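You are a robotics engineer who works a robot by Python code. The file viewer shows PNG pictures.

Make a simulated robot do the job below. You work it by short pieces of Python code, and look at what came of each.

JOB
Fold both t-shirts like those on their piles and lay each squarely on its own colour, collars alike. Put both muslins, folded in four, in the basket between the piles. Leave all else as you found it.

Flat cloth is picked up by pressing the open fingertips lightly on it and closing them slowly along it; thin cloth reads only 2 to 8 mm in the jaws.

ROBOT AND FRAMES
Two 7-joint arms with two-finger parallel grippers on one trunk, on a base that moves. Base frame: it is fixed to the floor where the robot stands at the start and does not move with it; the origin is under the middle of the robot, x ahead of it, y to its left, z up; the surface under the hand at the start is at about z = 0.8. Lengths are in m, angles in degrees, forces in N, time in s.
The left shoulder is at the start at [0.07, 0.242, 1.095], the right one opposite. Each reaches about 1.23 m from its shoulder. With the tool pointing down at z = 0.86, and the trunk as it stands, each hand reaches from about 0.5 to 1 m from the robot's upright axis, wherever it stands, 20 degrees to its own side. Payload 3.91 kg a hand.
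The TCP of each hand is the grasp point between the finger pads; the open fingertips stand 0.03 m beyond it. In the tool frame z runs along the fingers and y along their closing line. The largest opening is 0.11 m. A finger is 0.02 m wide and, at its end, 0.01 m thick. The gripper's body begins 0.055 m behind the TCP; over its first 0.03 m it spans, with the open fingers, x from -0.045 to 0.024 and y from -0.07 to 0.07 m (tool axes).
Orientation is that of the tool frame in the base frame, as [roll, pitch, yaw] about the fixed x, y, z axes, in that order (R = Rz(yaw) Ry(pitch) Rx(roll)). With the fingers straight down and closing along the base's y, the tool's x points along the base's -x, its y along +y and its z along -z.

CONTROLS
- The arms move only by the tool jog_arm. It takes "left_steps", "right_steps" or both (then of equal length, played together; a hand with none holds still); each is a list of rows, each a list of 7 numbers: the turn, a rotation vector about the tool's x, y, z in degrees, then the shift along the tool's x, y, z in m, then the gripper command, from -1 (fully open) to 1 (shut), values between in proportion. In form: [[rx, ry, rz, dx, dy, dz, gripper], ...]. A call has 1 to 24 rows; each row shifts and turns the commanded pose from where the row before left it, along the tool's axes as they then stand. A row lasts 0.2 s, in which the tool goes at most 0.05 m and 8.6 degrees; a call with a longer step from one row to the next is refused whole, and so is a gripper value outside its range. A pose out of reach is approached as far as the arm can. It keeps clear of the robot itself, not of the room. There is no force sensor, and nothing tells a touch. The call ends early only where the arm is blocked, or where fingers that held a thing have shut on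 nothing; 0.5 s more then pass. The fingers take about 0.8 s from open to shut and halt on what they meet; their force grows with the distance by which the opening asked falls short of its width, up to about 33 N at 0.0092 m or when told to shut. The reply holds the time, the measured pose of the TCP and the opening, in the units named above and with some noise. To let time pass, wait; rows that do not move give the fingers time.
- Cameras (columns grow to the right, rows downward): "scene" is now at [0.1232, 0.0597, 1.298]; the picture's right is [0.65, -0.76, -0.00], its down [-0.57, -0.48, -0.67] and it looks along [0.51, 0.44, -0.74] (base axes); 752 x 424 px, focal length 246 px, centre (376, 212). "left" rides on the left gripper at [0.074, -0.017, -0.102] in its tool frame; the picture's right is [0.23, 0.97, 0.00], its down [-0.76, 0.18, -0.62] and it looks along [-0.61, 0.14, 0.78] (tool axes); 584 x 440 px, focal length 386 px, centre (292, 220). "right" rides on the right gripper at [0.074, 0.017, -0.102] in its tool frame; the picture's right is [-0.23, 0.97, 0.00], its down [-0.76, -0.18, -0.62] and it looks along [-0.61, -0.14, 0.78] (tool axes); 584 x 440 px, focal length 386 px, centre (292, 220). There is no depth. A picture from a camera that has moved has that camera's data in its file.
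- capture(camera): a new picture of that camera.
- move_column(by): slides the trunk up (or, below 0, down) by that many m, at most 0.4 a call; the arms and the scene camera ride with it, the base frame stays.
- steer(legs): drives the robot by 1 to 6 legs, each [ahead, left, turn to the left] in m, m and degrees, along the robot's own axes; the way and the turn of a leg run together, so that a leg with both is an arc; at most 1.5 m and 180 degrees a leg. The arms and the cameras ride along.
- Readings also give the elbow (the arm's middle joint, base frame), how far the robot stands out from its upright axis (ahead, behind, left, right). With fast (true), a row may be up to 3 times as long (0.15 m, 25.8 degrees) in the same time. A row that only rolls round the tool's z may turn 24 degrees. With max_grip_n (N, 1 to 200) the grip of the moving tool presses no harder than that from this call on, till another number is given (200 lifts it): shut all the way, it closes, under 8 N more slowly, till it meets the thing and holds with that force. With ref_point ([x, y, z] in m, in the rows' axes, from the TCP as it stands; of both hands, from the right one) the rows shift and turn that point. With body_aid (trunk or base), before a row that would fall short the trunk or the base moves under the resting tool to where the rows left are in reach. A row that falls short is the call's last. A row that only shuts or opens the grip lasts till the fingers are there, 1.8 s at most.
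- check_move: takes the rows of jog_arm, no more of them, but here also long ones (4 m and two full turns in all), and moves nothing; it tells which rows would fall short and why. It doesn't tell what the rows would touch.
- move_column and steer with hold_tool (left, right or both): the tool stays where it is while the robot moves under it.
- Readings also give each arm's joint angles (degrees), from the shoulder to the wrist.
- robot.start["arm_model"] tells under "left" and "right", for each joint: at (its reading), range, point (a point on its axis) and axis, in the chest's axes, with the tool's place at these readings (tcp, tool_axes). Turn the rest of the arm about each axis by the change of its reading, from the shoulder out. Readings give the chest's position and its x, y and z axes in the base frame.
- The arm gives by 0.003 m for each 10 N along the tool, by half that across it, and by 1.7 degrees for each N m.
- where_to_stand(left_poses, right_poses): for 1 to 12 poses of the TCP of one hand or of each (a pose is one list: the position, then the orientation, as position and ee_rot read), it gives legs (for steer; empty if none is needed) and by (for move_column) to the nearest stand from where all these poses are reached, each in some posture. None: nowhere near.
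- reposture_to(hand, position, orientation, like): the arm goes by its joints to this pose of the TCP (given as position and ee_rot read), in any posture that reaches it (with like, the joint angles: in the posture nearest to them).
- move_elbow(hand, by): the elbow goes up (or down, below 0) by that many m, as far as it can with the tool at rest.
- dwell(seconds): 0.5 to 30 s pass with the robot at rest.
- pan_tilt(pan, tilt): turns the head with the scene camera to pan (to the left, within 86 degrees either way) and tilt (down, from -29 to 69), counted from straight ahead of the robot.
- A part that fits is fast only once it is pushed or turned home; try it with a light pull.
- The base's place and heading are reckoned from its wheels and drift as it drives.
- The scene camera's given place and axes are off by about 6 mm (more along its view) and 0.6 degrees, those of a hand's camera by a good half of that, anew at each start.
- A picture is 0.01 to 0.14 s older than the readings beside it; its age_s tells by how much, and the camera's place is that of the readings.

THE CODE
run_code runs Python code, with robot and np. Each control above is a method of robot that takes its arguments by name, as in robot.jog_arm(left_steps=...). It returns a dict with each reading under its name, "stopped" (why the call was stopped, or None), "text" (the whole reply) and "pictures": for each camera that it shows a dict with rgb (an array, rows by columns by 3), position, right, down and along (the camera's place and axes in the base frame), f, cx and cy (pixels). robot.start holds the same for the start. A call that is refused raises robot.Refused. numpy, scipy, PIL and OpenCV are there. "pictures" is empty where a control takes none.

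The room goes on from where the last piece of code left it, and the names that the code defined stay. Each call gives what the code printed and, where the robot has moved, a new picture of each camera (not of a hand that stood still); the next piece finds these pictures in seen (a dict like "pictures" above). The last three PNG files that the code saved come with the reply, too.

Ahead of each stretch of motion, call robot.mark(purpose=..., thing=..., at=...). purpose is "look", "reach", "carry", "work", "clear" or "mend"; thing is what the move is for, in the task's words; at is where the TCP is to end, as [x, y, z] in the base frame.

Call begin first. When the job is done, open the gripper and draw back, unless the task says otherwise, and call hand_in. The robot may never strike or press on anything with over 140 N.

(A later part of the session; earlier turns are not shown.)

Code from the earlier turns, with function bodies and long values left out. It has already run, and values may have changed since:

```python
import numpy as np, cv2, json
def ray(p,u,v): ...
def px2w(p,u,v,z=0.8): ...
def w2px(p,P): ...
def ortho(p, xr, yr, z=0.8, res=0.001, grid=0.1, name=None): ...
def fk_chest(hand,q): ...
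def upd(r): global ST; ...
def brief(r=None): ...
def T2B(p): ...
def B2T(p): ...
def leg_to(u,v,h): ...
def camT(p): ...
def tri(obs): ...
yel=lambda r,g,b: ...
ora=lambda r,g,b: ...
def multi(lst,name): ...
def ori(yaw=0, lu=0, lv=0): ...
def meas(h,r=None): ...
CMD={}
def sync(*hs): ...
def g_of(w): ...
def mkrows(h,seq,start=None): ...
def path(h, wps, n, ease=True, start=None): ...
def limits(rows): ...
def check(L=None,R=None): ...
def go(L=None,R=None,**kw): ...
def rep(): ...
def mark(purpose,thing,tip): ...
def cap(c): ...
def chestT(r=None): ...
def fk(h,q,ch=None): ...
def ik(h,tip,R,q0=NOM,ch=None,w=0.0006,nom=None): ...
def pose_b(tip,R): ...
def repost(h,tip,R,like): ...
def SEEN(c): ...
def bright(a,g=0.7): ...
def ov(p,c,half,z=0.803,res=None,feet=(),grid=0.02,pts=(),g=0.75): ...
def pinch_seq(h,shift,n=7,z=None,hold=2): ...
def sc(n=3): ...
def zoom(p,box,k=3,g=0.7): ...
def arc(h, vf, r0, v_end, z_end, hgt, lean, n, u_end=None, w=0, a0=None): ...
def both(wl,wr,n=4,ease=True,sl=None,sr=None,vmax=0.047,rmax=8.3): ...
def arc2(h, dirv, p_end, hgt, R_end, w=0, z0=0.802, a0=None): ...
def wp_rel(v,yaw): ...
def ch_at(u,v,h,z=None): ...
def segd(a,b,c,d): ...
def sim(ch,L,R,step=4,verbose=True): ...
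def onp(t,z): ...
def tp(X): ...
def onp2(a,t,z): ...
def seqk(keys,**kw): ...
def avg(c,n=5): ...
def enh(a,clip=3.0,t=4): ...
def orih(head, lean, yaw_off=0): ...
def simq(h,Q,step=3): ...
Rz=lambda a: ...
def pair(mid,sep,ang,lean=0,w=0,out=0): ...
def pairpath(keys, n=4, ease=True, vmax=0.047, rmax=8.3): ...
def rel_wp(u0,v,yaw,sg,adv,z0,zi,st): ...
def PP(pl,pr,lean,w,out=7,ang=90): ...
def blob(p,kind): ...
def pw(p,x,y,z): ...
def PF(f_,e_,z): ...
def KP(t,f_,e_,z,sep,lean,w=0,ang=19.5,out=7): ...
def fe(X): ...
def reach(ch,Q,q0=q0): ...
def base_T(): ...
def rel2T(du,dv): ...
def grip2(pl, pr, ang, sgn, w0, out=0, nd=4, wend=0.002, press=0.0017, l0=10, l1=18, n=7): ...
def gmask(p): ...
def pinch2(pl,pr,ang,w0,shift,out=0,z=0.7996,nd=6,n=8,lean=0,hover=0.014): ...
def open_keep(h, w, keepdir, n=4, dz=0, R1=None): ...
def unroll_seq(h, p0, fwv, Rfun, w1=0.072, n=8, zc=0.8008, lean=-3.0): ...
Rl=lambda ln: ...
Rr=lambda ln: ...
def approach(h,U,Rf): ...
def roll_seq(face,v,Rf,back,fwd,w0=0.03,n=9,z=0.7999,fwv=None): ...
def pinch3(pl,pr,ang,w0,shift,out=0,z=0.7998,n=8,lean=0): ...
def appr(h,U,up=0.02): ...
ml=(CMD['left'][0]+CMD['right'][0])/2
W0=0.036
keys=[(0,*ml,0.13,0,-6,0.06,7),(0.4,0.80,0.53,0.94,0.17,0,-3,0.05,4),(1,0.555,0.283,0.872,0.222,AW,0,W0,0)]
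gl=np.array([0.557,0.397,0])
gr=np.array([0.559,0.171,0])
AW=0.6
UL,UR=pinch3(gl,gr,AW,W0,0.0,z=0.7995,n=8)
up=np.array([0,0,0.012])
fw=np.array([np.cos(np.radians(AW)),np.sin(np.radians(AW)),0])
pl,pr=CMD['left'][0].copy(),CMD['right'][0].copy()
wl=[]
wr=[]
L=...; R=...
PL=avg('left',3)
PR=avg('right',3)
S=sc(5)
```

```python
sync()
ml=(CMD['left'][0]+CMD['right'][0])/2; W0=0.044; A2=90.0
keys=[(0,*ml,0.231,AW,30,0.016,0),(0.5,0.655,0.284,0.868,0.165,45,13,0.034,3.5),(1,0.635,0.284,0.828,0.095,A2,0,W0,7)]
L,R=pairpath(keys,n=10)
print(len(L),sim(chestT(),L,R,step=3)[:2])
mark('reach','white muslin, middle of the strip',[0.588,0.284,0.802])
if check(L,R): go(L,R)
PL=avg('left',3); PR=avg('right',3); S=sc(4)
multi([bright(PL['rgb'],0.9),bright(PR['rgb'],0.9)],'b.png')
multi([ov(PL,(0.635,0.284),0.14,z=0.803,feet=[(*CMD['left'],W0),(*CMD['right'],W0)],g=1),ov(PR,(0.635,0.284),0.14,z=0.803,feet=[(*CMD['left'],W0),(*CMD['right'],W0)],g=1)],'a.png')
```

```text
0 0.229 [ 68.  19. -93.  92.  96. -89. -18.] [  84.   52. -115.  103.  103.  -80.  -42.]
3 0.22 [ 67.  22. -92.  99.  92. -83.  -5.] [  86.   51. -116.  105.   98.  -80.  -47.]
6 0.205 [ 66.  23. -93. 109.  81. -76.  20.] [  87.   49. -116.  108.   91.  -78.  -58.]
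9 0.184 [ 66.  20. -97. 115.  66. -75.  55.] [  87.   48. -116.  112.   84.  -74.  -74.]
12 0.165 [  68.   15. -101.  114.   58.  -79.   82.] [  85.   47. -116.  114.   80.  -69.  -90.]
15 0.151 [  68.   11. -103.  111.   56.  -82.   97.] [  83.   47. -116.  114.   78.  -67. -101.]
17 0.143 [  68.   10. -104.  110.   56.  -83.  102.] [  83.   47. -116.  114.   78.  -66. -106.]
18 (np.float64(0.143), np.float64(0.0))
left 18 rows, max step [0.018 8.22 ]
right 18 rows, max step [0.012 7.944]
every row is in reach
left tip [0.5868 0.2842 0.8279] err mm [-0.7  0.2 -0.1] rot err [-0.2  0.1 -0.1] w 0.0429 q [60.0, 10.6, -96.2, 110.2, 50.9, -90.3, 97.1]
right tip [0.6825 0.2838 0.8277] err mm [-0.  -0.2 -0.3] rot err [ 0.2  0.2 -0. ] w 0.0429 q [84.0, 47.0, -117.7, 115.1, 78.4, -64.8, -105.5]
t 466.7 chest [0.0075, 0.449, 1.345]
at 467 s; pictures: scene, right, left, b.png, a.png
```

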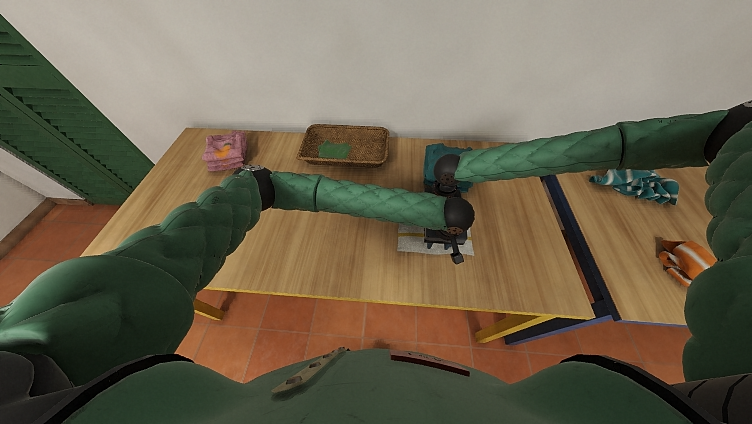

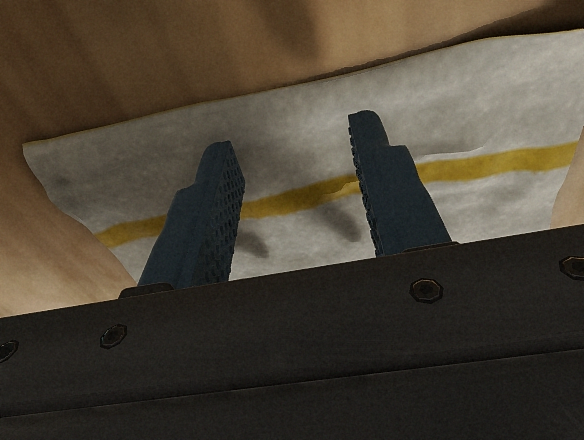

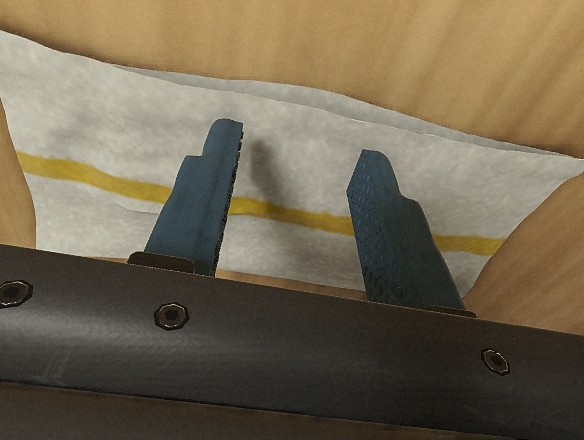

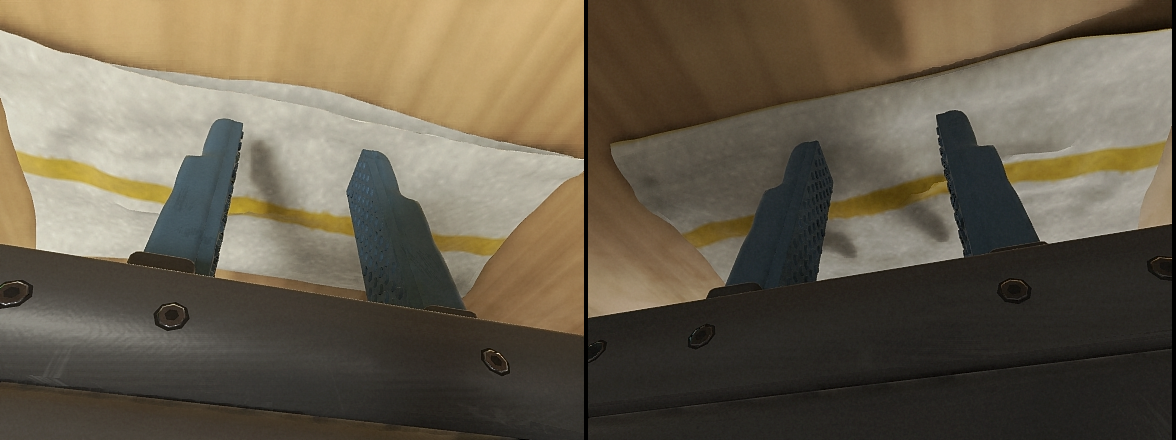

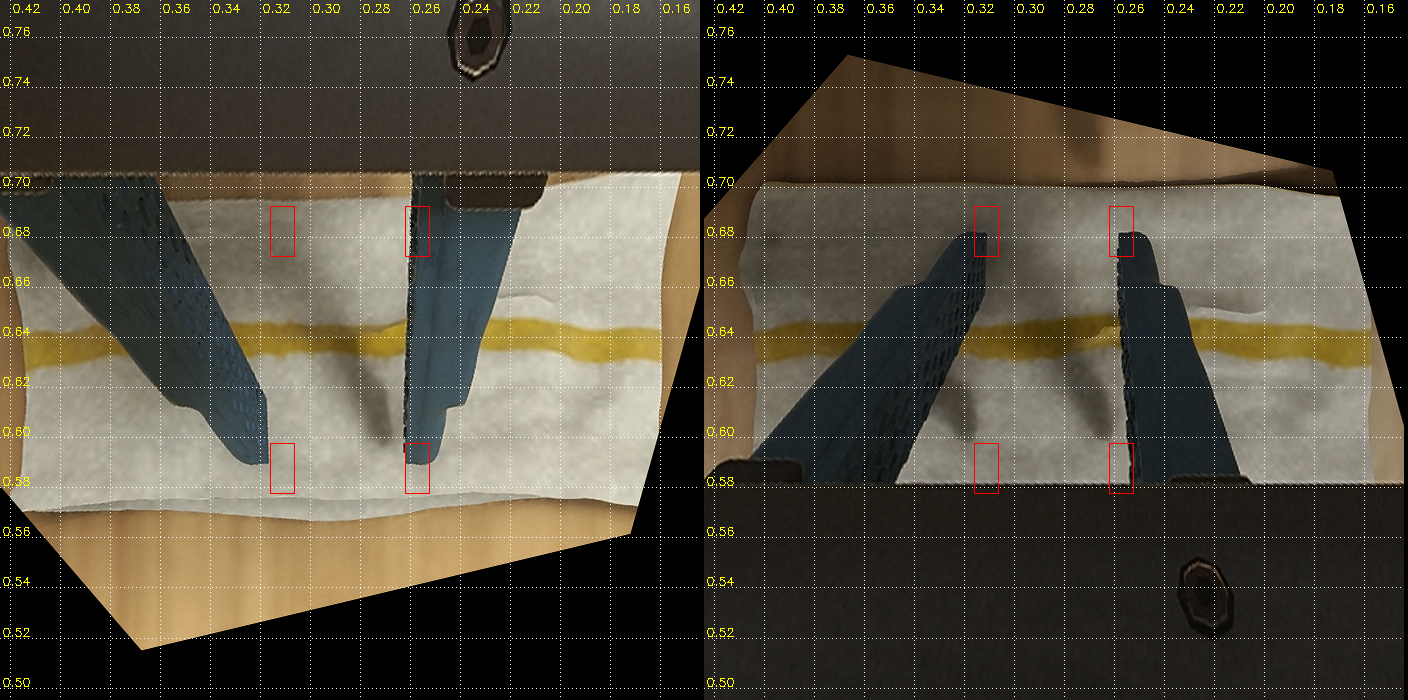

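```python
gl=np.array([0.5905,0.2845,0]); gr=np.array([0.683,0.2845,0])
UL,UR=pinch3(gl,gr,A2,W0,0.0,out=7,z=0.7997,n=9)
L,R=both([(1,*UL[0])],[(1,*UR[0])],n=4)
L+=UL; R+=UR
if check(L,R):
    go(L,R)
    mark('work','white muslin: second fold, lift it by its middle',[0.59,0.285,0.95])
    a,b=PP(CMD['left'][0]+[-0.0015,0,0.05],CMD['right'][0]+[0.0015,0,0.05],0,0,out=7,ang=A2)
    L,R=both([(1,*a)],[(1,*b)],n=3); go(L,R)
PL=avg('left',1); PR=avg('right',1)
multi([bright(PL['rgb'],0.9),bright(PR['rgb'],0.9)],'b.png')
```

```text
left 16 rows, max step [0.009 0.   ]
right 16 rows, max step [0.009 0.   ]
every row is in reach
left tip [0.5902 0.2844 0.8029] err mm [-0.3 -0.1  2.2] rot err [-0.1  0.2 -0. ] w 0.0027 q [58.6, 10.6, -96.9, 108.0, 49.5, -88.8, 96.0]
right tip [0.6833 0.2857 0.8024] err mm [0.3 1.2 1.8] rot err [-0.1  0.2  0. ] w 0.0082 q [82.0, 45.8, -117.9, 113.0, 77.1, -63.9, -105.6]
t 476.3 chest [0.0065, 0.4489, 1.345]
left tip [0.5894 0.2847 0.8501] err mm [ 0.4  0.2 -0.6] rot err [-0.1  0.1 -0. ] w 0.0027 q [60.9, 10.6, -94.7, 111.3, 52.3, -92.1, 97.3]
right tip [0.6848 0.285  0.851 ] err mm [0.3 0.5 0.3] rot err [0.  0.5 0. ] w 0.0023 q [85.4, 47.4, -116.7, 116.1, 80.1, -66.7, -105.8]
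t 477.5 chest [0.0078, 0.449, 1.3456]
at 478 s; pictures: scene, right, left, b.png
```

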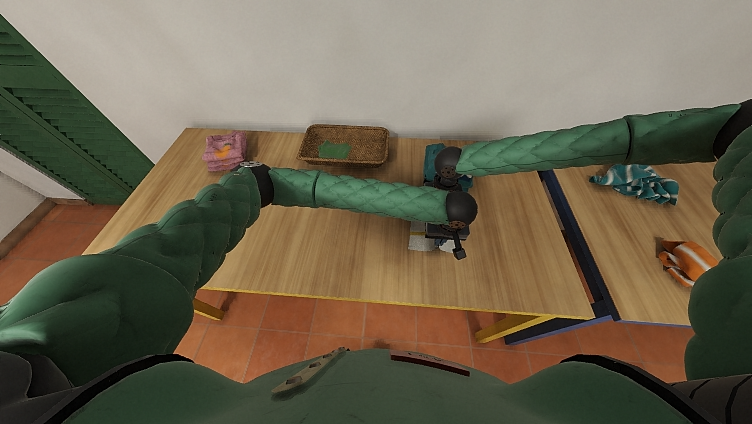

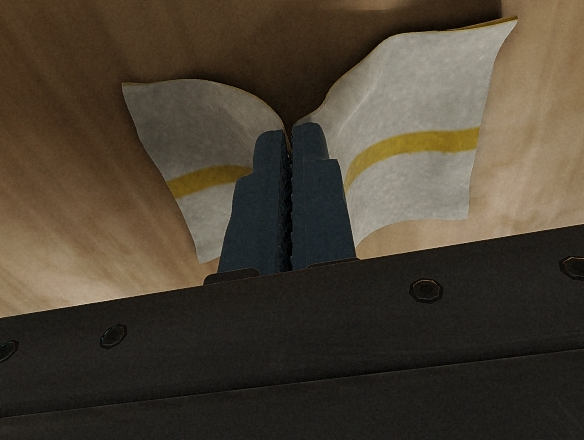

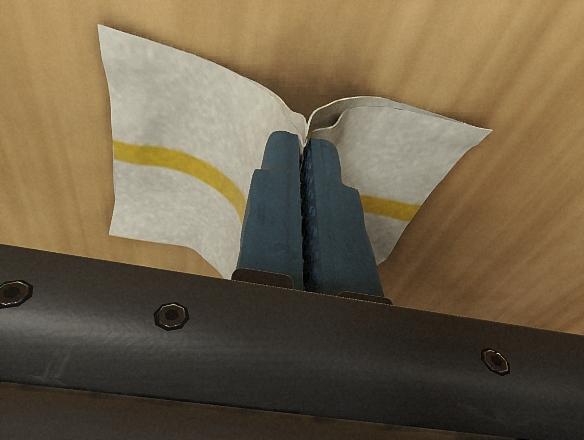

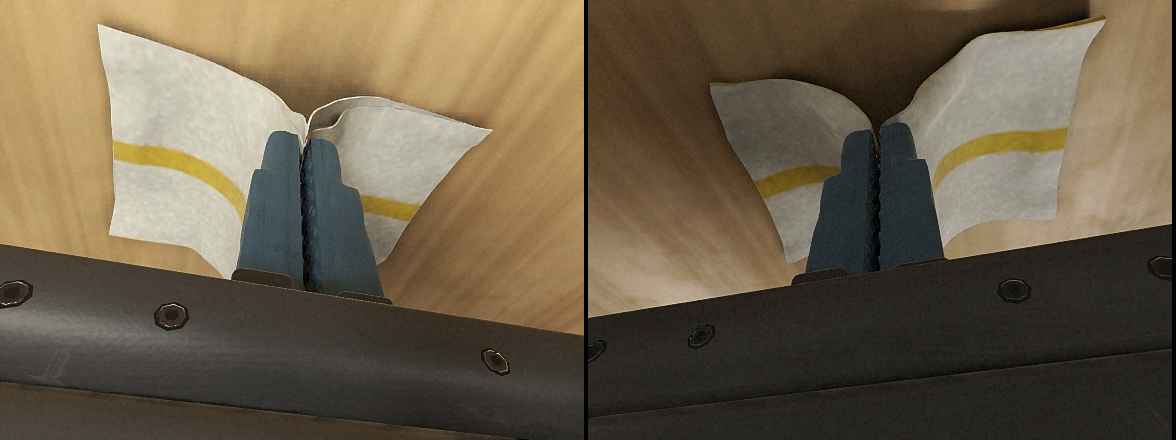

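```python
ml=(CMD['left'][0]+CMD['right'][0])/2; VB=0.572
keys=[(0,*ml,0.0955,A2,0,0,7),(0.17,ml[0],ml[1],0.935,0.097,A2-4,0,0,7),(0.38,0.68,0.34,0.98,0.098,58,-4,0,7),(0.68,0.86,0.50,1.0,0.098,14,-17,0,7),(0.85,1.02,0.56,1.0,0.098,1,-28,0,7),(1,1.116,VB,0.99,0.098,0,-36,0,7)]
L,R=pairpath(keys,n=18,ease=True,vmax=0.04)
keys2=[(0,1.116,VB,0.99,0.098,0,-36,0,7),(0.2,1.104,VB,0.957,0.098,0,-34,0,7),(0.42,1.073,VB,0.918,0.098,0,-29,0,7),(0.64,1.033,VB,0.874,0.098,0,-23,0,7),(0.85,0.996,VB,0.838,0.098,0,-17,0,7),(1,0.982,VB,0.823,0.098,0,-14,0,7)]
L2,R2=pairpath(keys2,n=13)
print(len(L),len(L2),sim(chestT(),L+L2,R+R2,step=4,verbose=False)[:2])
mark('carry','folded white muslin to the basket',L2[-1][0])
if check(L+L2,R+R2):
    go(L,R) and go(L2,R2)
PL=avg('left',2); PR=avg('right',2); S=sc(5)
multi([bright(PL['rgb'],0.7),bright(PR['rgb'],0.7)],'b.png')
multi([zoom(S,(285,105,405,185),9,0.7)],'c.png')
```

```text
40 13 (np.float64(0.144), np.float64(0.0))
left 53 rows, max step [0.039 6.395]
right 53 rows, max step [0.031 6.59 ]
every row is in reach
left tip [1.1167 0.6208 0.9877] err mm [ 0.7 -0.2 -2.3] rot err [-0.4 -0.1 -0.2] w 0.0027 q [80.9, 29.1, -93.8, 75.6, 59.2, -49.7, -35.8]
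right tip [1.1159 0.5249 0.9891] err mm [-0.1  1.9 -0.9] rot err [-0.2  0.2  0.2] w 0.0023 q [87.6, 18.3, -105.3, 72.7, 58.4, -52.2, -15.7]
t 487.3 chest [0.0108, 0.4552, 1.3453]
left tip [0.9822 0.6199 0.8206] err mm [ 0.2 -1.1 -2.4] rot err [-0.5  0.2 -0.1] w 0.0027 q [73.2, 30.7, -96.8, 78.9, 71.7, -57.2, -40.4]
right tip [0.9818 0.5248 0.8221] err mm [-0.2  1.8 -0.9] rot err [-0.1 -0.   0. ] w 0.0023 q [78.5, 19.1, -105.9, 75.8, 71.8, -56.1, -21.1]
t 490.5 chest [0.0097, 0.455, 1.3448]
at 490 s; pictures: scene, right, left, b.png, c.png
```

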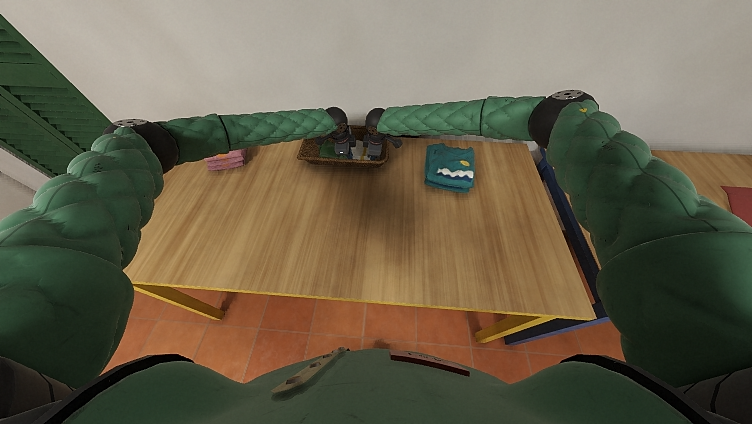

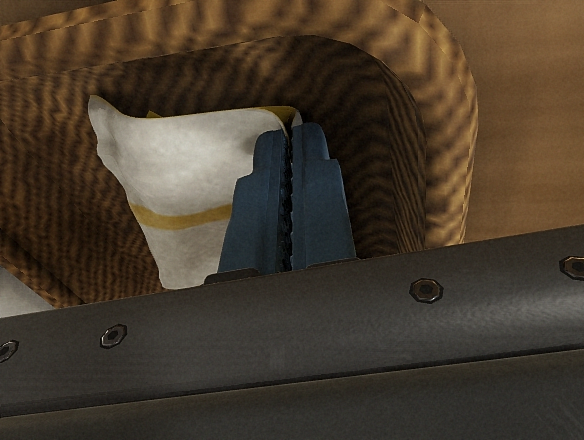

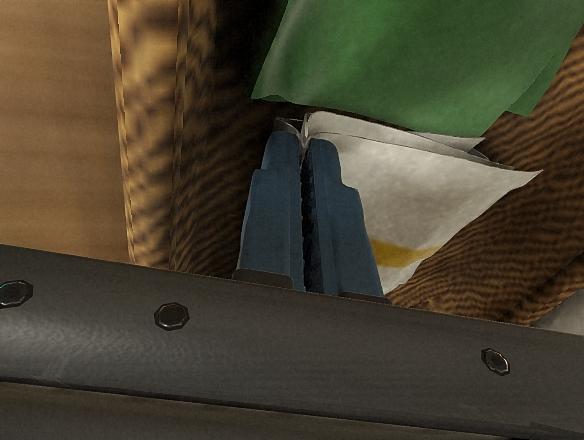

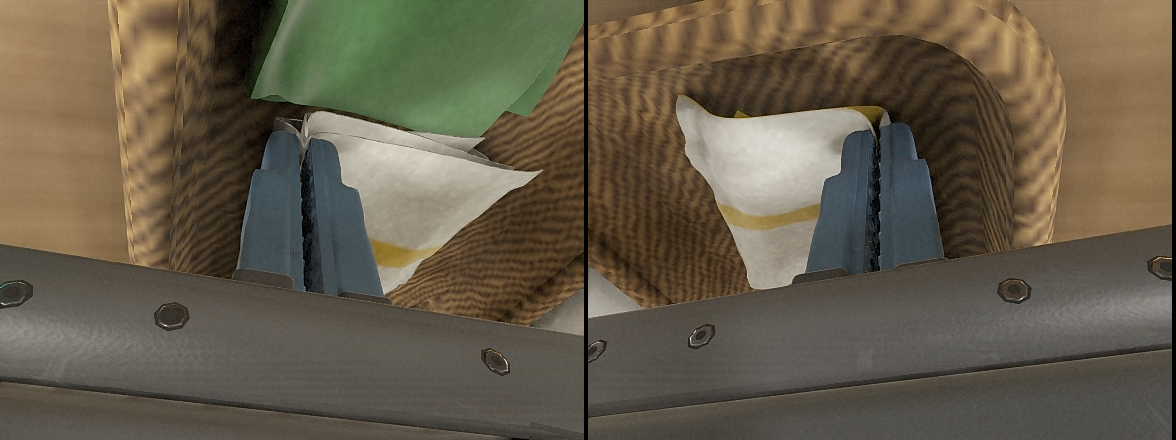

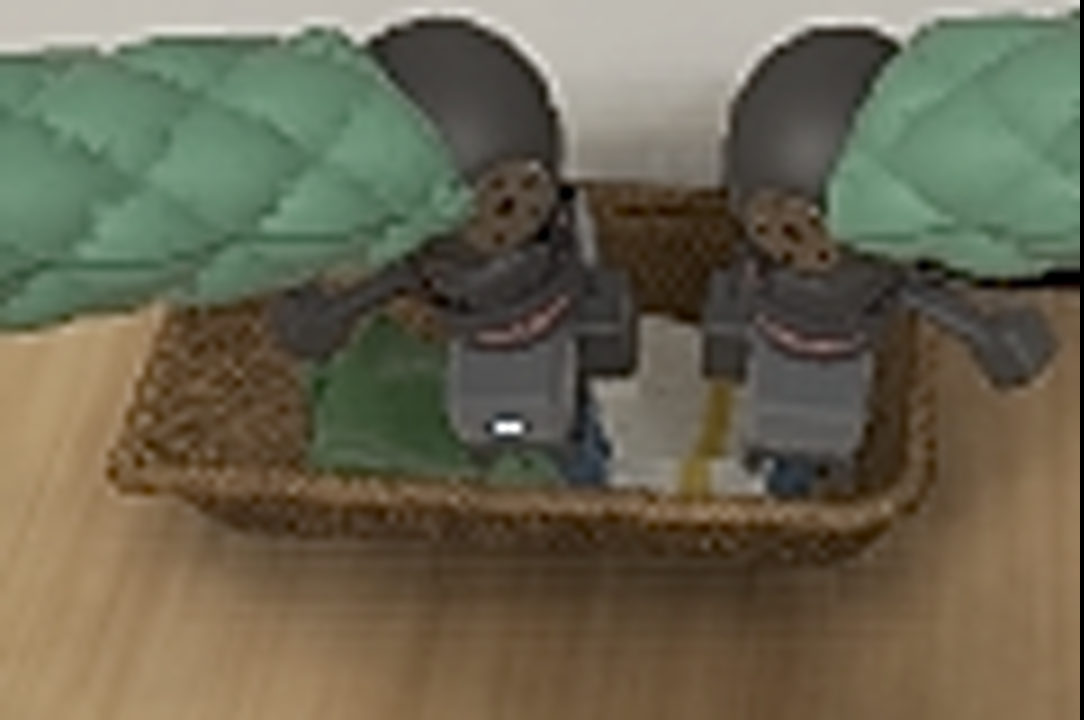

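```python
keys=[(0,0.982,VB,0.823,0.098,0,-14,0,7),(0.35,0.973,VB,0.826,0.098,0,-12,0.022,7),(0.65,0.974,VB,0.862,0.10,0,-10,0.03,7),(1,0.995,VB+0.015,0.93,0.13,0,-6,0.09,7)]
L,R=pairpath(keys,n=8,ease=False)
mark('clear','white muslin in the basket',L[-1][0]); go(L,R)
PL=avg('left',3); PR=avg('right',3); S=sc(5)
multi([bright(PL['rgb'],0.7),bright(PR['rgb'],0.7)],'b.png')
multi([ov(PL,(1.025,0.59),0.12,z=0.81,g=0.7),ov(PR,(1.025,0.59),0.12,z=0.81,g=0.7)],'a.png')
multi([zoom(S,(285,105,405,185),9,0.7)],'c.png')
```

```text
left tip [0.9951 0.6519 0.9284] err mm [ 0.1 -0.1 -1.6] rot err [-0.3  0.1  0.1] w 0.0893 q [79.4, 32.3, -93.5, 77.7, 84.0, -69.5, -47.8]
right tip [0.9951 0.5235 0.9295] err mm [ 0.1  1.5 -0.5] rot err [0.1 0.4 0.1] w 0.0901 q [83.8, 19.7, -101.0, 74.5, 85.9, -66.4, -29.8]
t 492.5 chest [0.0098, 0.4553, 1.3445]
at 492 s; pictures: scene, right, left, b.png, a.png, c.png
```

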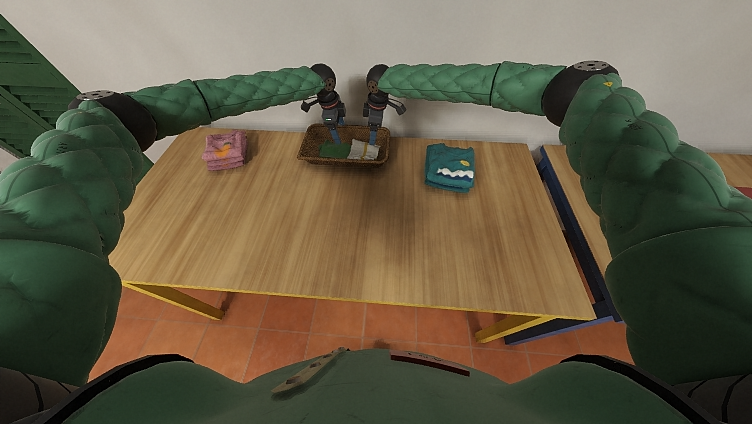

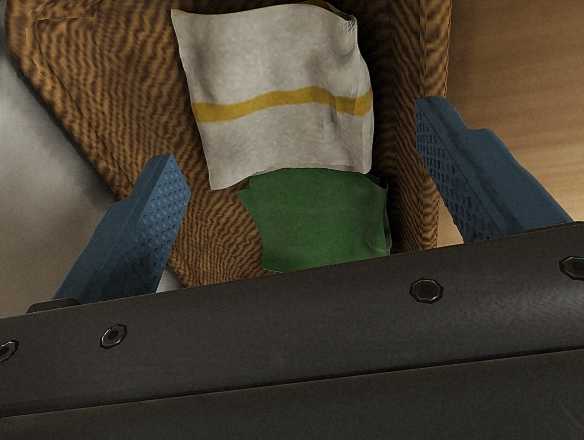

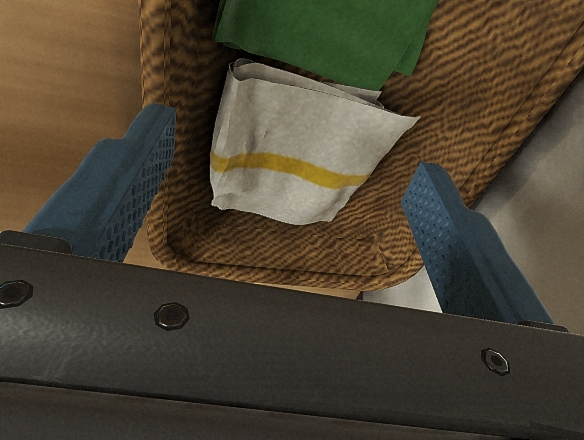

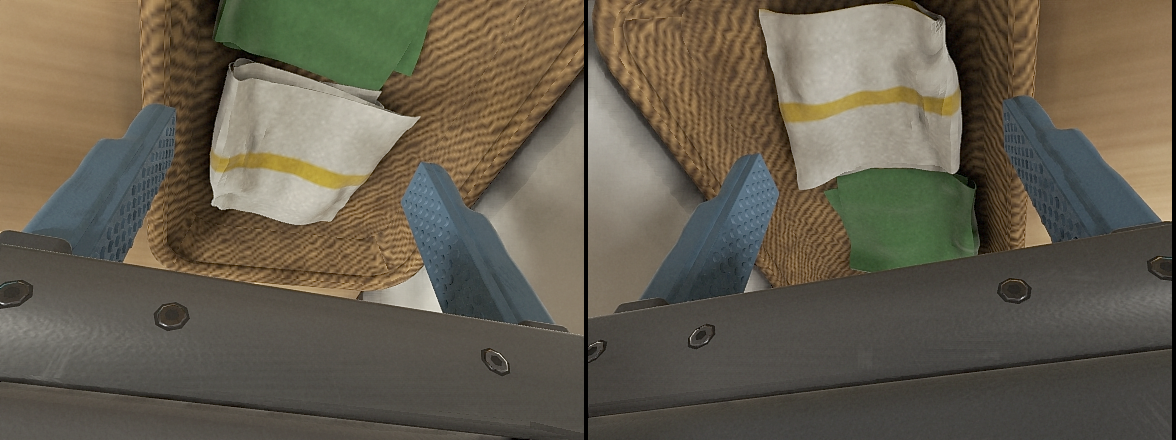

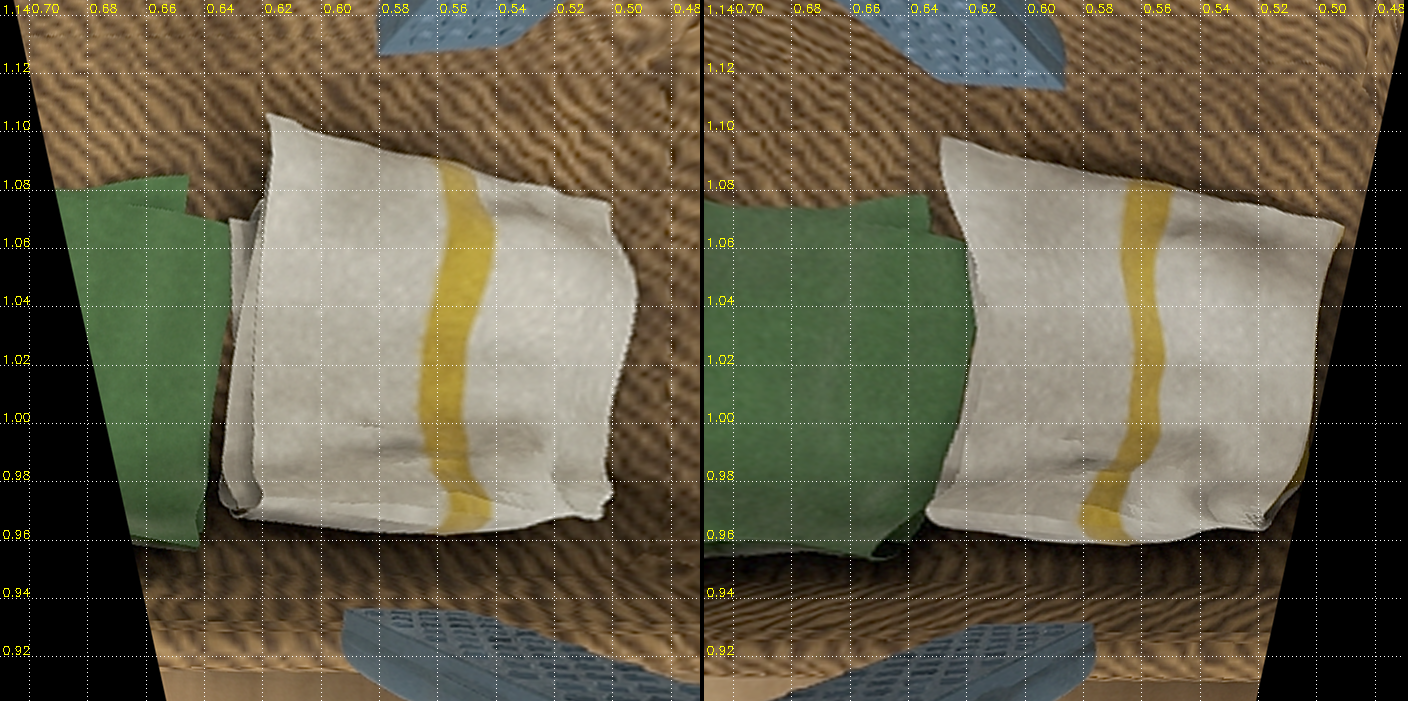

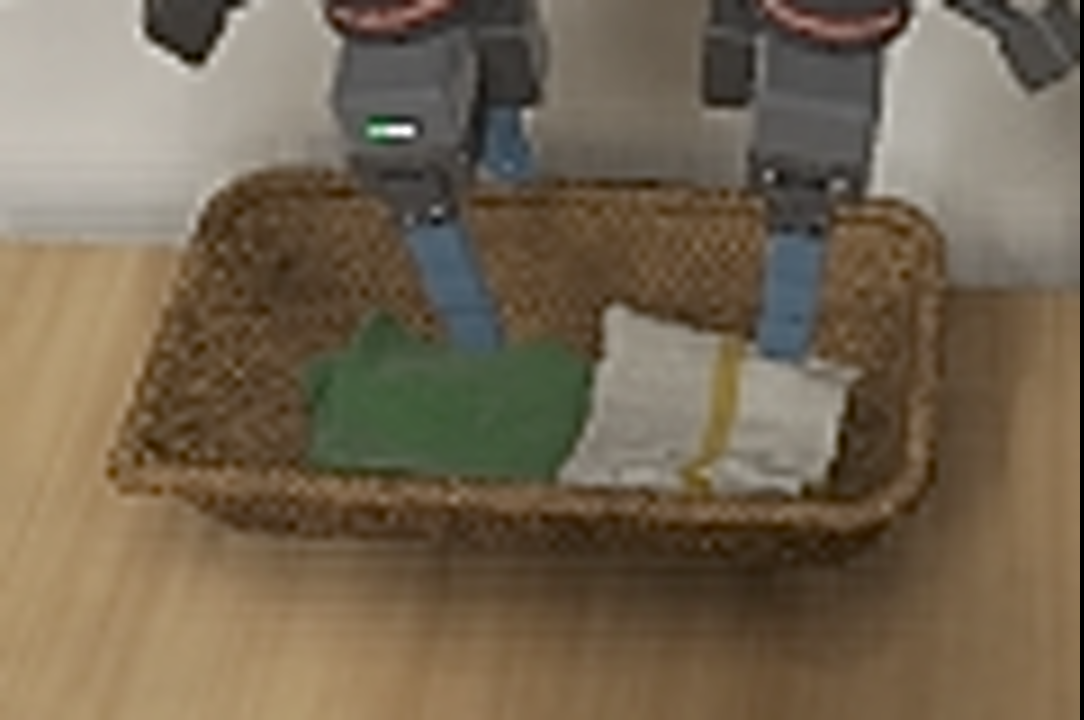

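```python
for n,a,b in [('white far-left corner',(420,117),(211,190)),('stripe far',(364,181),(195,114)),('stripe at fold',(218,161),(369,104)),('fold left end',(232,64),(368,174)),('green far corner',(411,76),(237,192)),('green top corner',(379,90),(250,177)),('white far right',(331,221),(171,9))]:
    X,res=tri([(PL,a),(PR,b)]); print(n,X.round(4),res)
multi([enh(zoom(PL,(190,30,440,240),5,0.9),1.5)],'a.png'); multi([enh(zoom(PR,(150,0,410,280),4,0.8),1.5)],'b.png')
multi([zoom(S,(190,120,260,180),10,0.8),zoom(S,(415,135,485,195),10,0.7)],'c.png')
```

```text
white far-left corner [1.0974 0.6234 0.8188] [array([-4.5, -1.9]), array([-3.6,  1.9])]
stripe far [1.0832 0.5569 0.8139] [array([-3.3, -1.4]), array([-3.8,  1.7])]
stripe at fold [0.9649 0.5648 0.826 ] [array([-5. , -0.6]), array([-5.6,  1.1])]
fold left end [0.9685 0.6317 0.8141] [array([-1.8, -0.4]), array([-1.5,  0.2])]
green far corner [1.085  0.6431 0.8026] [array([-5.5, -2.1]), array([-4.1,  2. ])]
green top corner [1.068  0.6287 0.8021] [array([-4.9, -1.8]), array([-3.9,  1.7])]
white far right [1.0758 0.4936 0.8006] [array([-4.1, -1.7]), array([-6.4,  2.6])]
at 492 s; pictures: a.png, b.png, c.png
```

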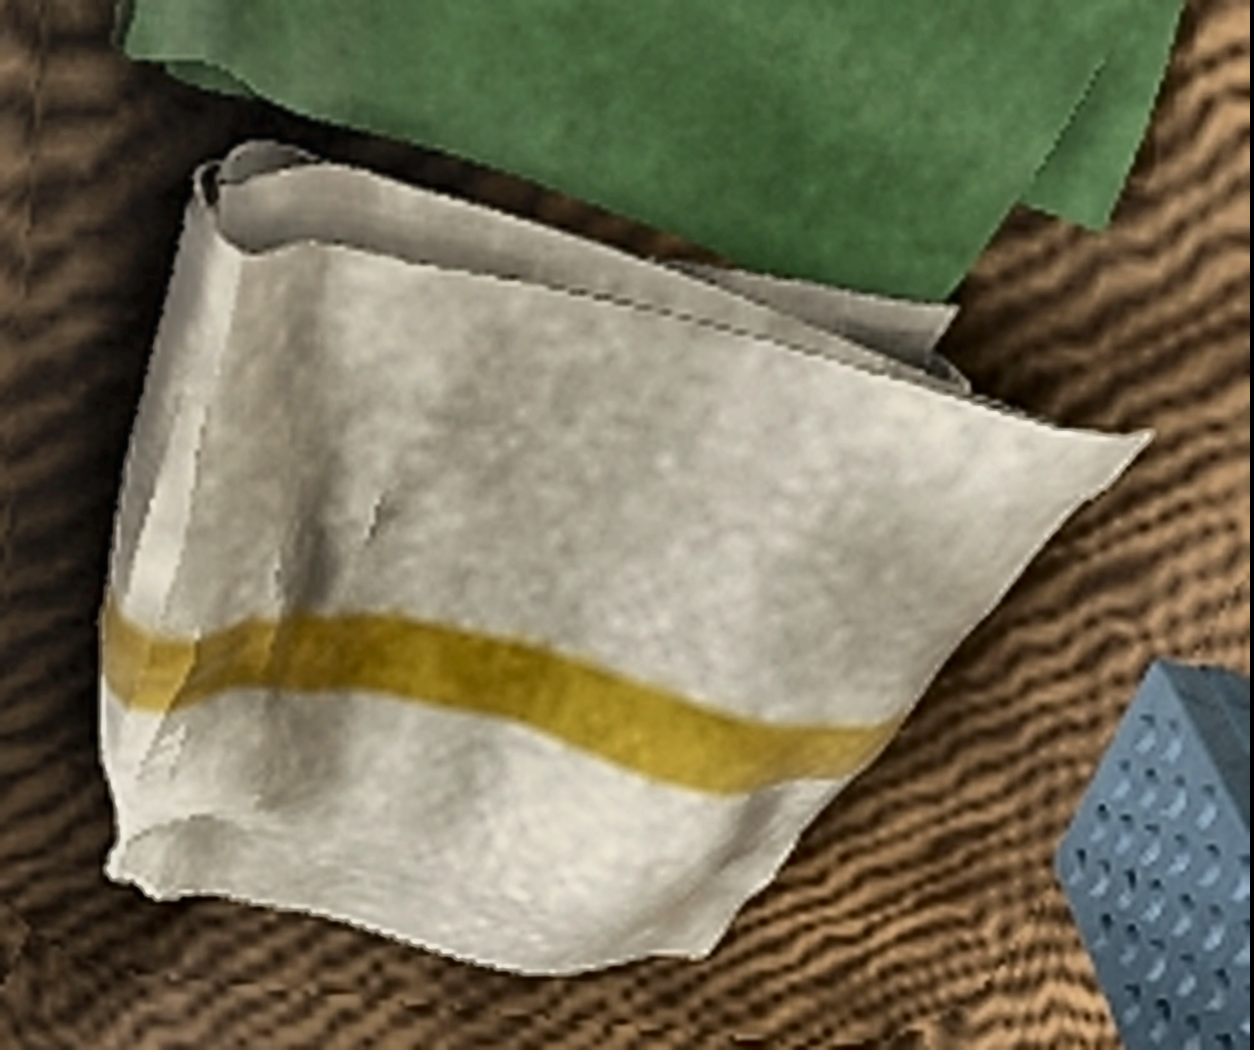

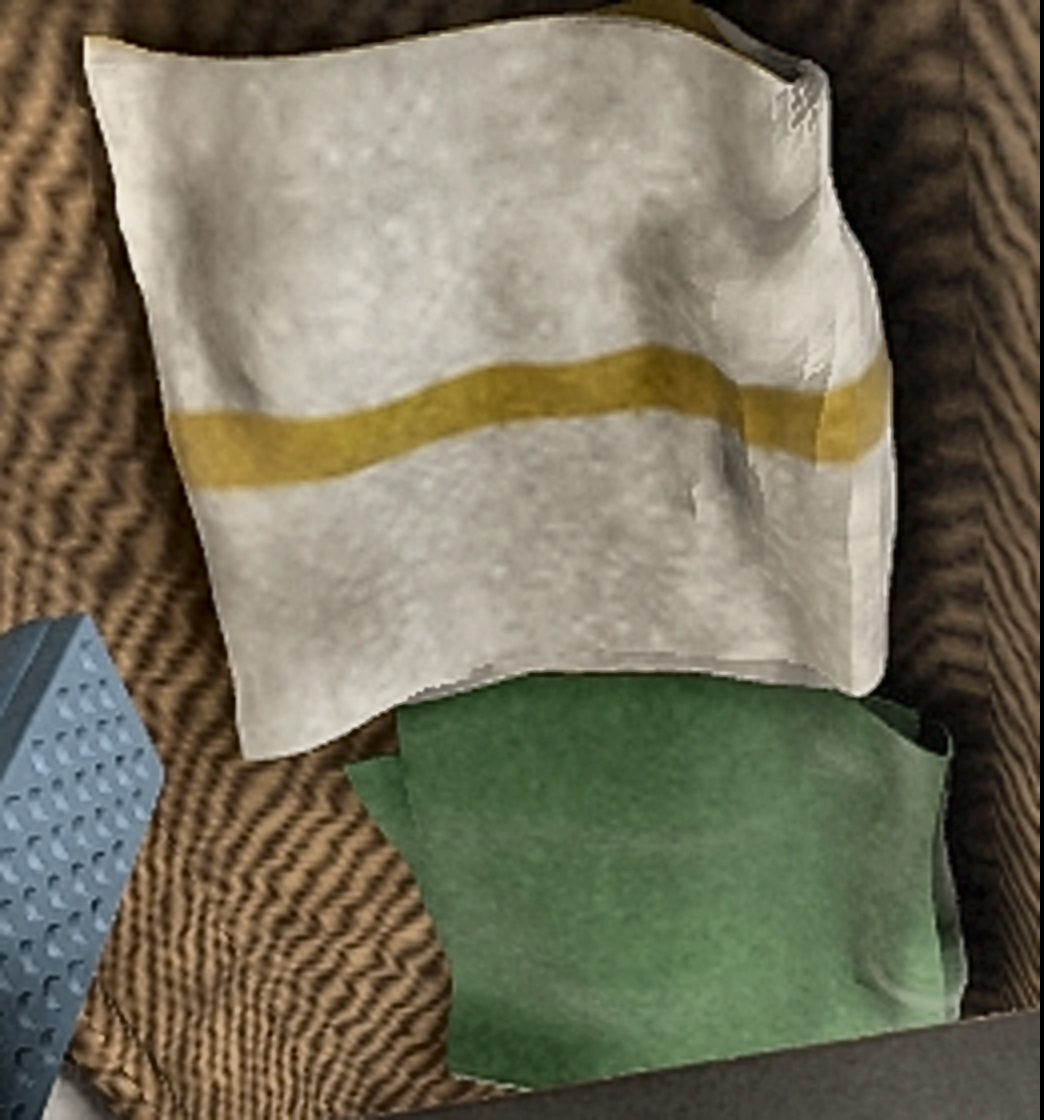

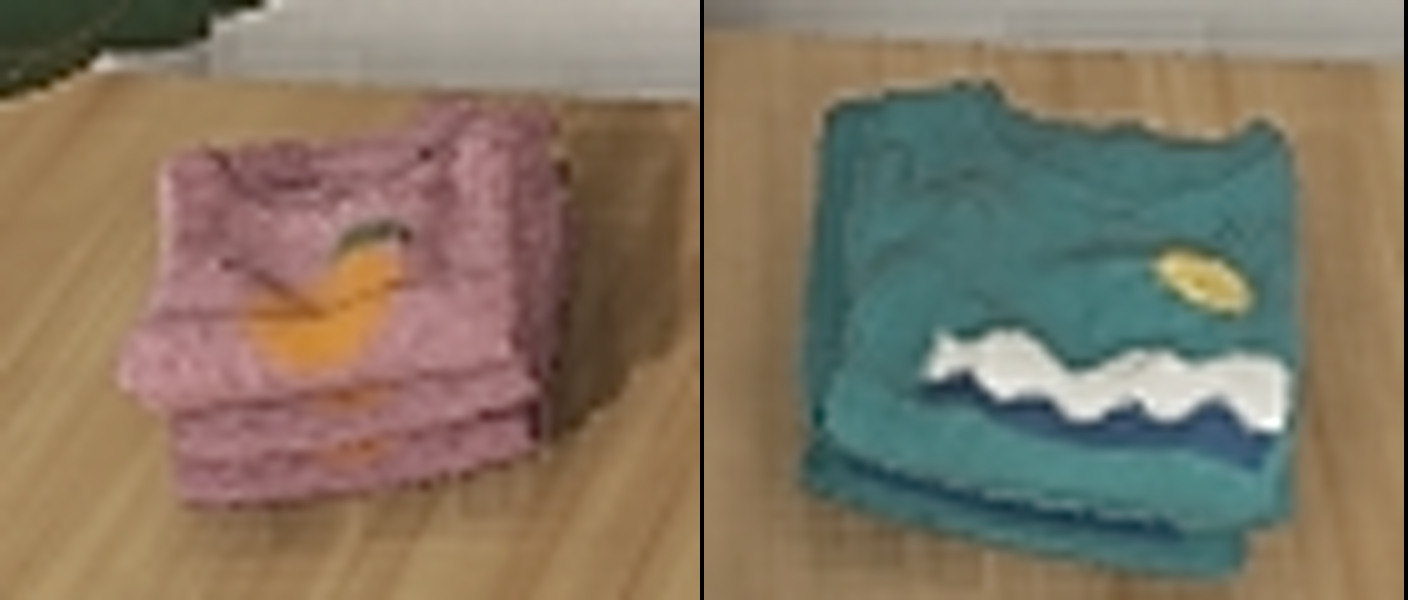

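```python
sync()
ml=(CMD['left'][0]+CMD['right'][0])/2
keys=[(0,*ml,0.1285,0,-6,0.09,7),(0.55,1.018,0.568,0.865,0.08,0,0,0.035,14),(1,1.02,0.567,0.8135,0.075,0,0,0.03,15)]
L,R=pairpath(keys,n=7)
keys2=[(0,1.02,0.567,0.8135,0.075,0,0,0.03,15),(1,1.02,0.567,0.8135,0.079,0,0,0.106,15)]
L2,R2=pairpath(keys2,n=7,ease=False)
mark('work','white muslin: smooth its fold down',L[-1][0])
if check(L+L2,R+R2): go(L,R)
PL=avg('left',2); PR=avg('right',2)
multi([bright(PL['rgb'],0.7),bright(PR['rgb'],0.7)],'b.png')
```

```text
left 14 rows, max step [0.028 3.261]
right 14 rows, max step [0.026 3.261]
every row is in reach
left tip [1.0205 0.6036 0.8136] err mm [ 0.5 -0.9  0.1] rot err [ 0.2  0.2 -0.4] w 0.0281 q [71.3, 23.0, -91.1, 60.0, 91.9, -65.9, -60.1]
right tip [1.0202 0.5289 0.8133] err mm [ 0.2 -0.6 -0.2] rot err [ 0.  -0.1  0.1] w 0.0304 q [74.1, 15.5, -97.5, 58.9, 93.0, -60.6, -44.9]
t 494.5 chest [0.0101, 0.4545, 1.3451]
at 494 s; pictures: scene, right, left, b.png
```

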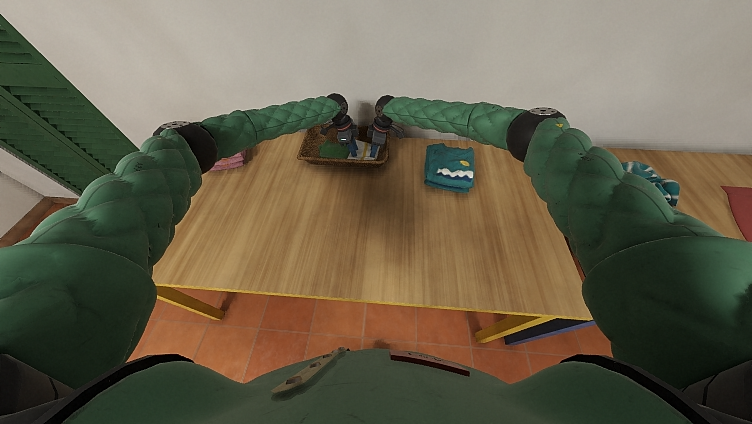

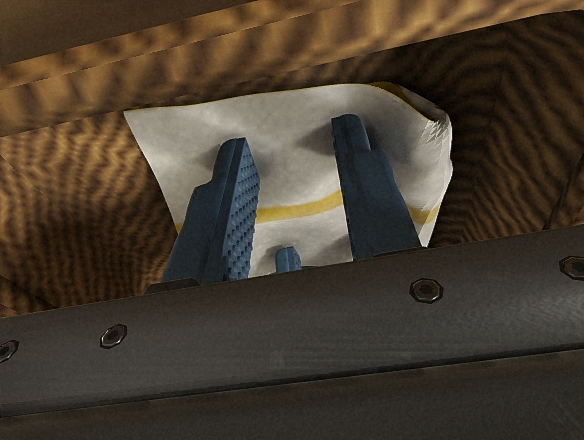

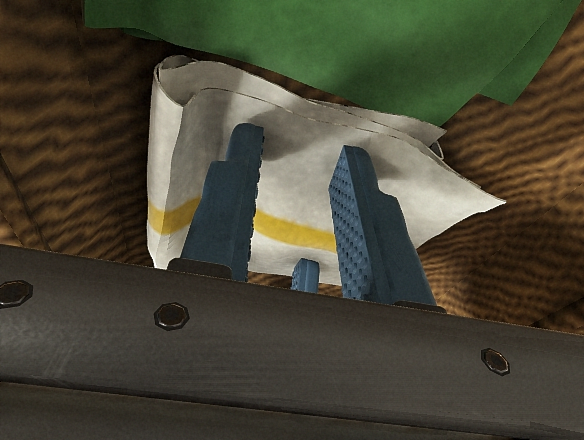

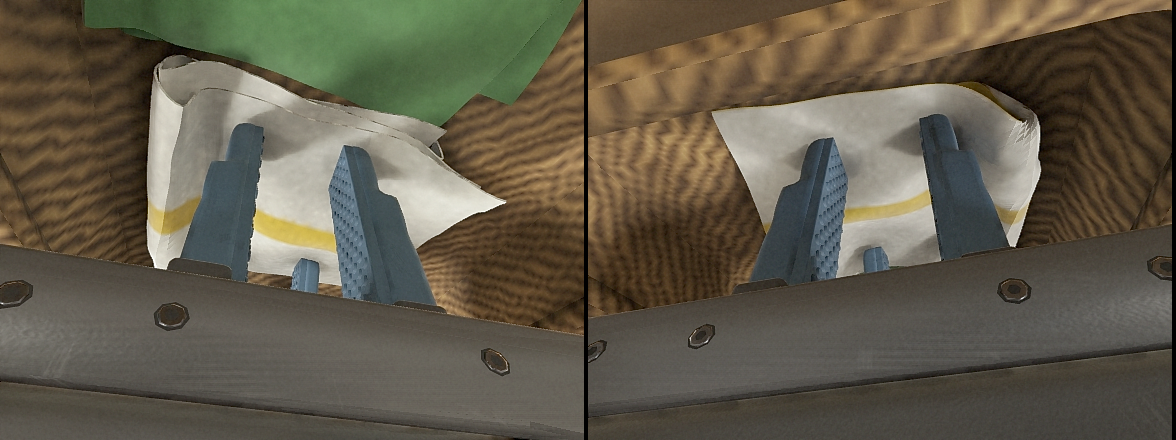

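```python
keys2=[(0,1.02,0.567,0.8135,0.075,0,0,0.03,15),(0.2,1.02,0.567,0.8092,0.075,0,0,0.032,15),(1,1.019,0.567,0.8092,0.079,0,0,0.108,15)]
L2,R2=pairpath(keys2,n=9,ease=False); L2+=[L2[-1]]; R2+=[R2[-1]]
go(L2,R2)
PL1=avg('left',1); PR1=avg('right',1)
keys=[(0,1.019,0.567,0.8092,0.079,0,0,0.108,15),(0.5,1.019,0.569,0.875,0.09,0,0,0.108,13),(1,1.0,0.60,0.935,0.14,0,-5,0.108,7)]
L,R=pairpath(keys,n=6)
mark('clear','white muslin in the basket',L[-1][0]); go(L,R)
PL=avg('left',3); PR=avg('right',3); S=sc(5)
multi([bright(PL1['rgb'],0.7),bright(PR1['rgb'],0.7)],'b.png')
multi([ov(PL,(1.025,0.60),0.13,z=0.806,g=0.7),ov(PR,(1.025,0.60),0.13,z=0.806,g=0.7)],'a.png')
multi([zoom(S,(285,105,405,185),9,0.7)],'c.png')
```

```text
left tip [1.0208 0.605  0.8122] err mm [ 1.8 -1.5  3. ] rot err [-0.   0.5 -0.1] w 0.1072 q [71.1, 22.8, -90.8, 59.4, 92.2, -66.2, -60.4]
right tip [1.0207 0.5276 0.8116] err mm [1.7 0.1 2.4] rot err [ 0.3 -0.   0. ] w 0.1072 q [73.7, 15.6, -97.1, 58.6, 93.1, -60.4, -45.3]
t 496.9 chest [0.0095, 0.4542, 1.3451]
left tip [1.0012 0.6696 0.9345] err mm [ 1.2 -0.4 -0.5] rot err [-0.  -0.3 -0.3] w 0.1076 q [79.7, 32.7, -93.3, 76.4, 85.1, -70.4, -50.2]
right tip [1.0003 0.5295 0.9345] err mm [ 0.3 -0.5 -0.5] rot err [ 0.  -0.1 -0.1] w 0.108 q [84.0, 18.7, -101.0, 72.9, 87.0, -66.9, -30.6]
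t 498.6 chest [0.0096, 0.4556, 1.3458]
at 499 s; pictures: scene, right, left, b.png, a.png, c.png
```

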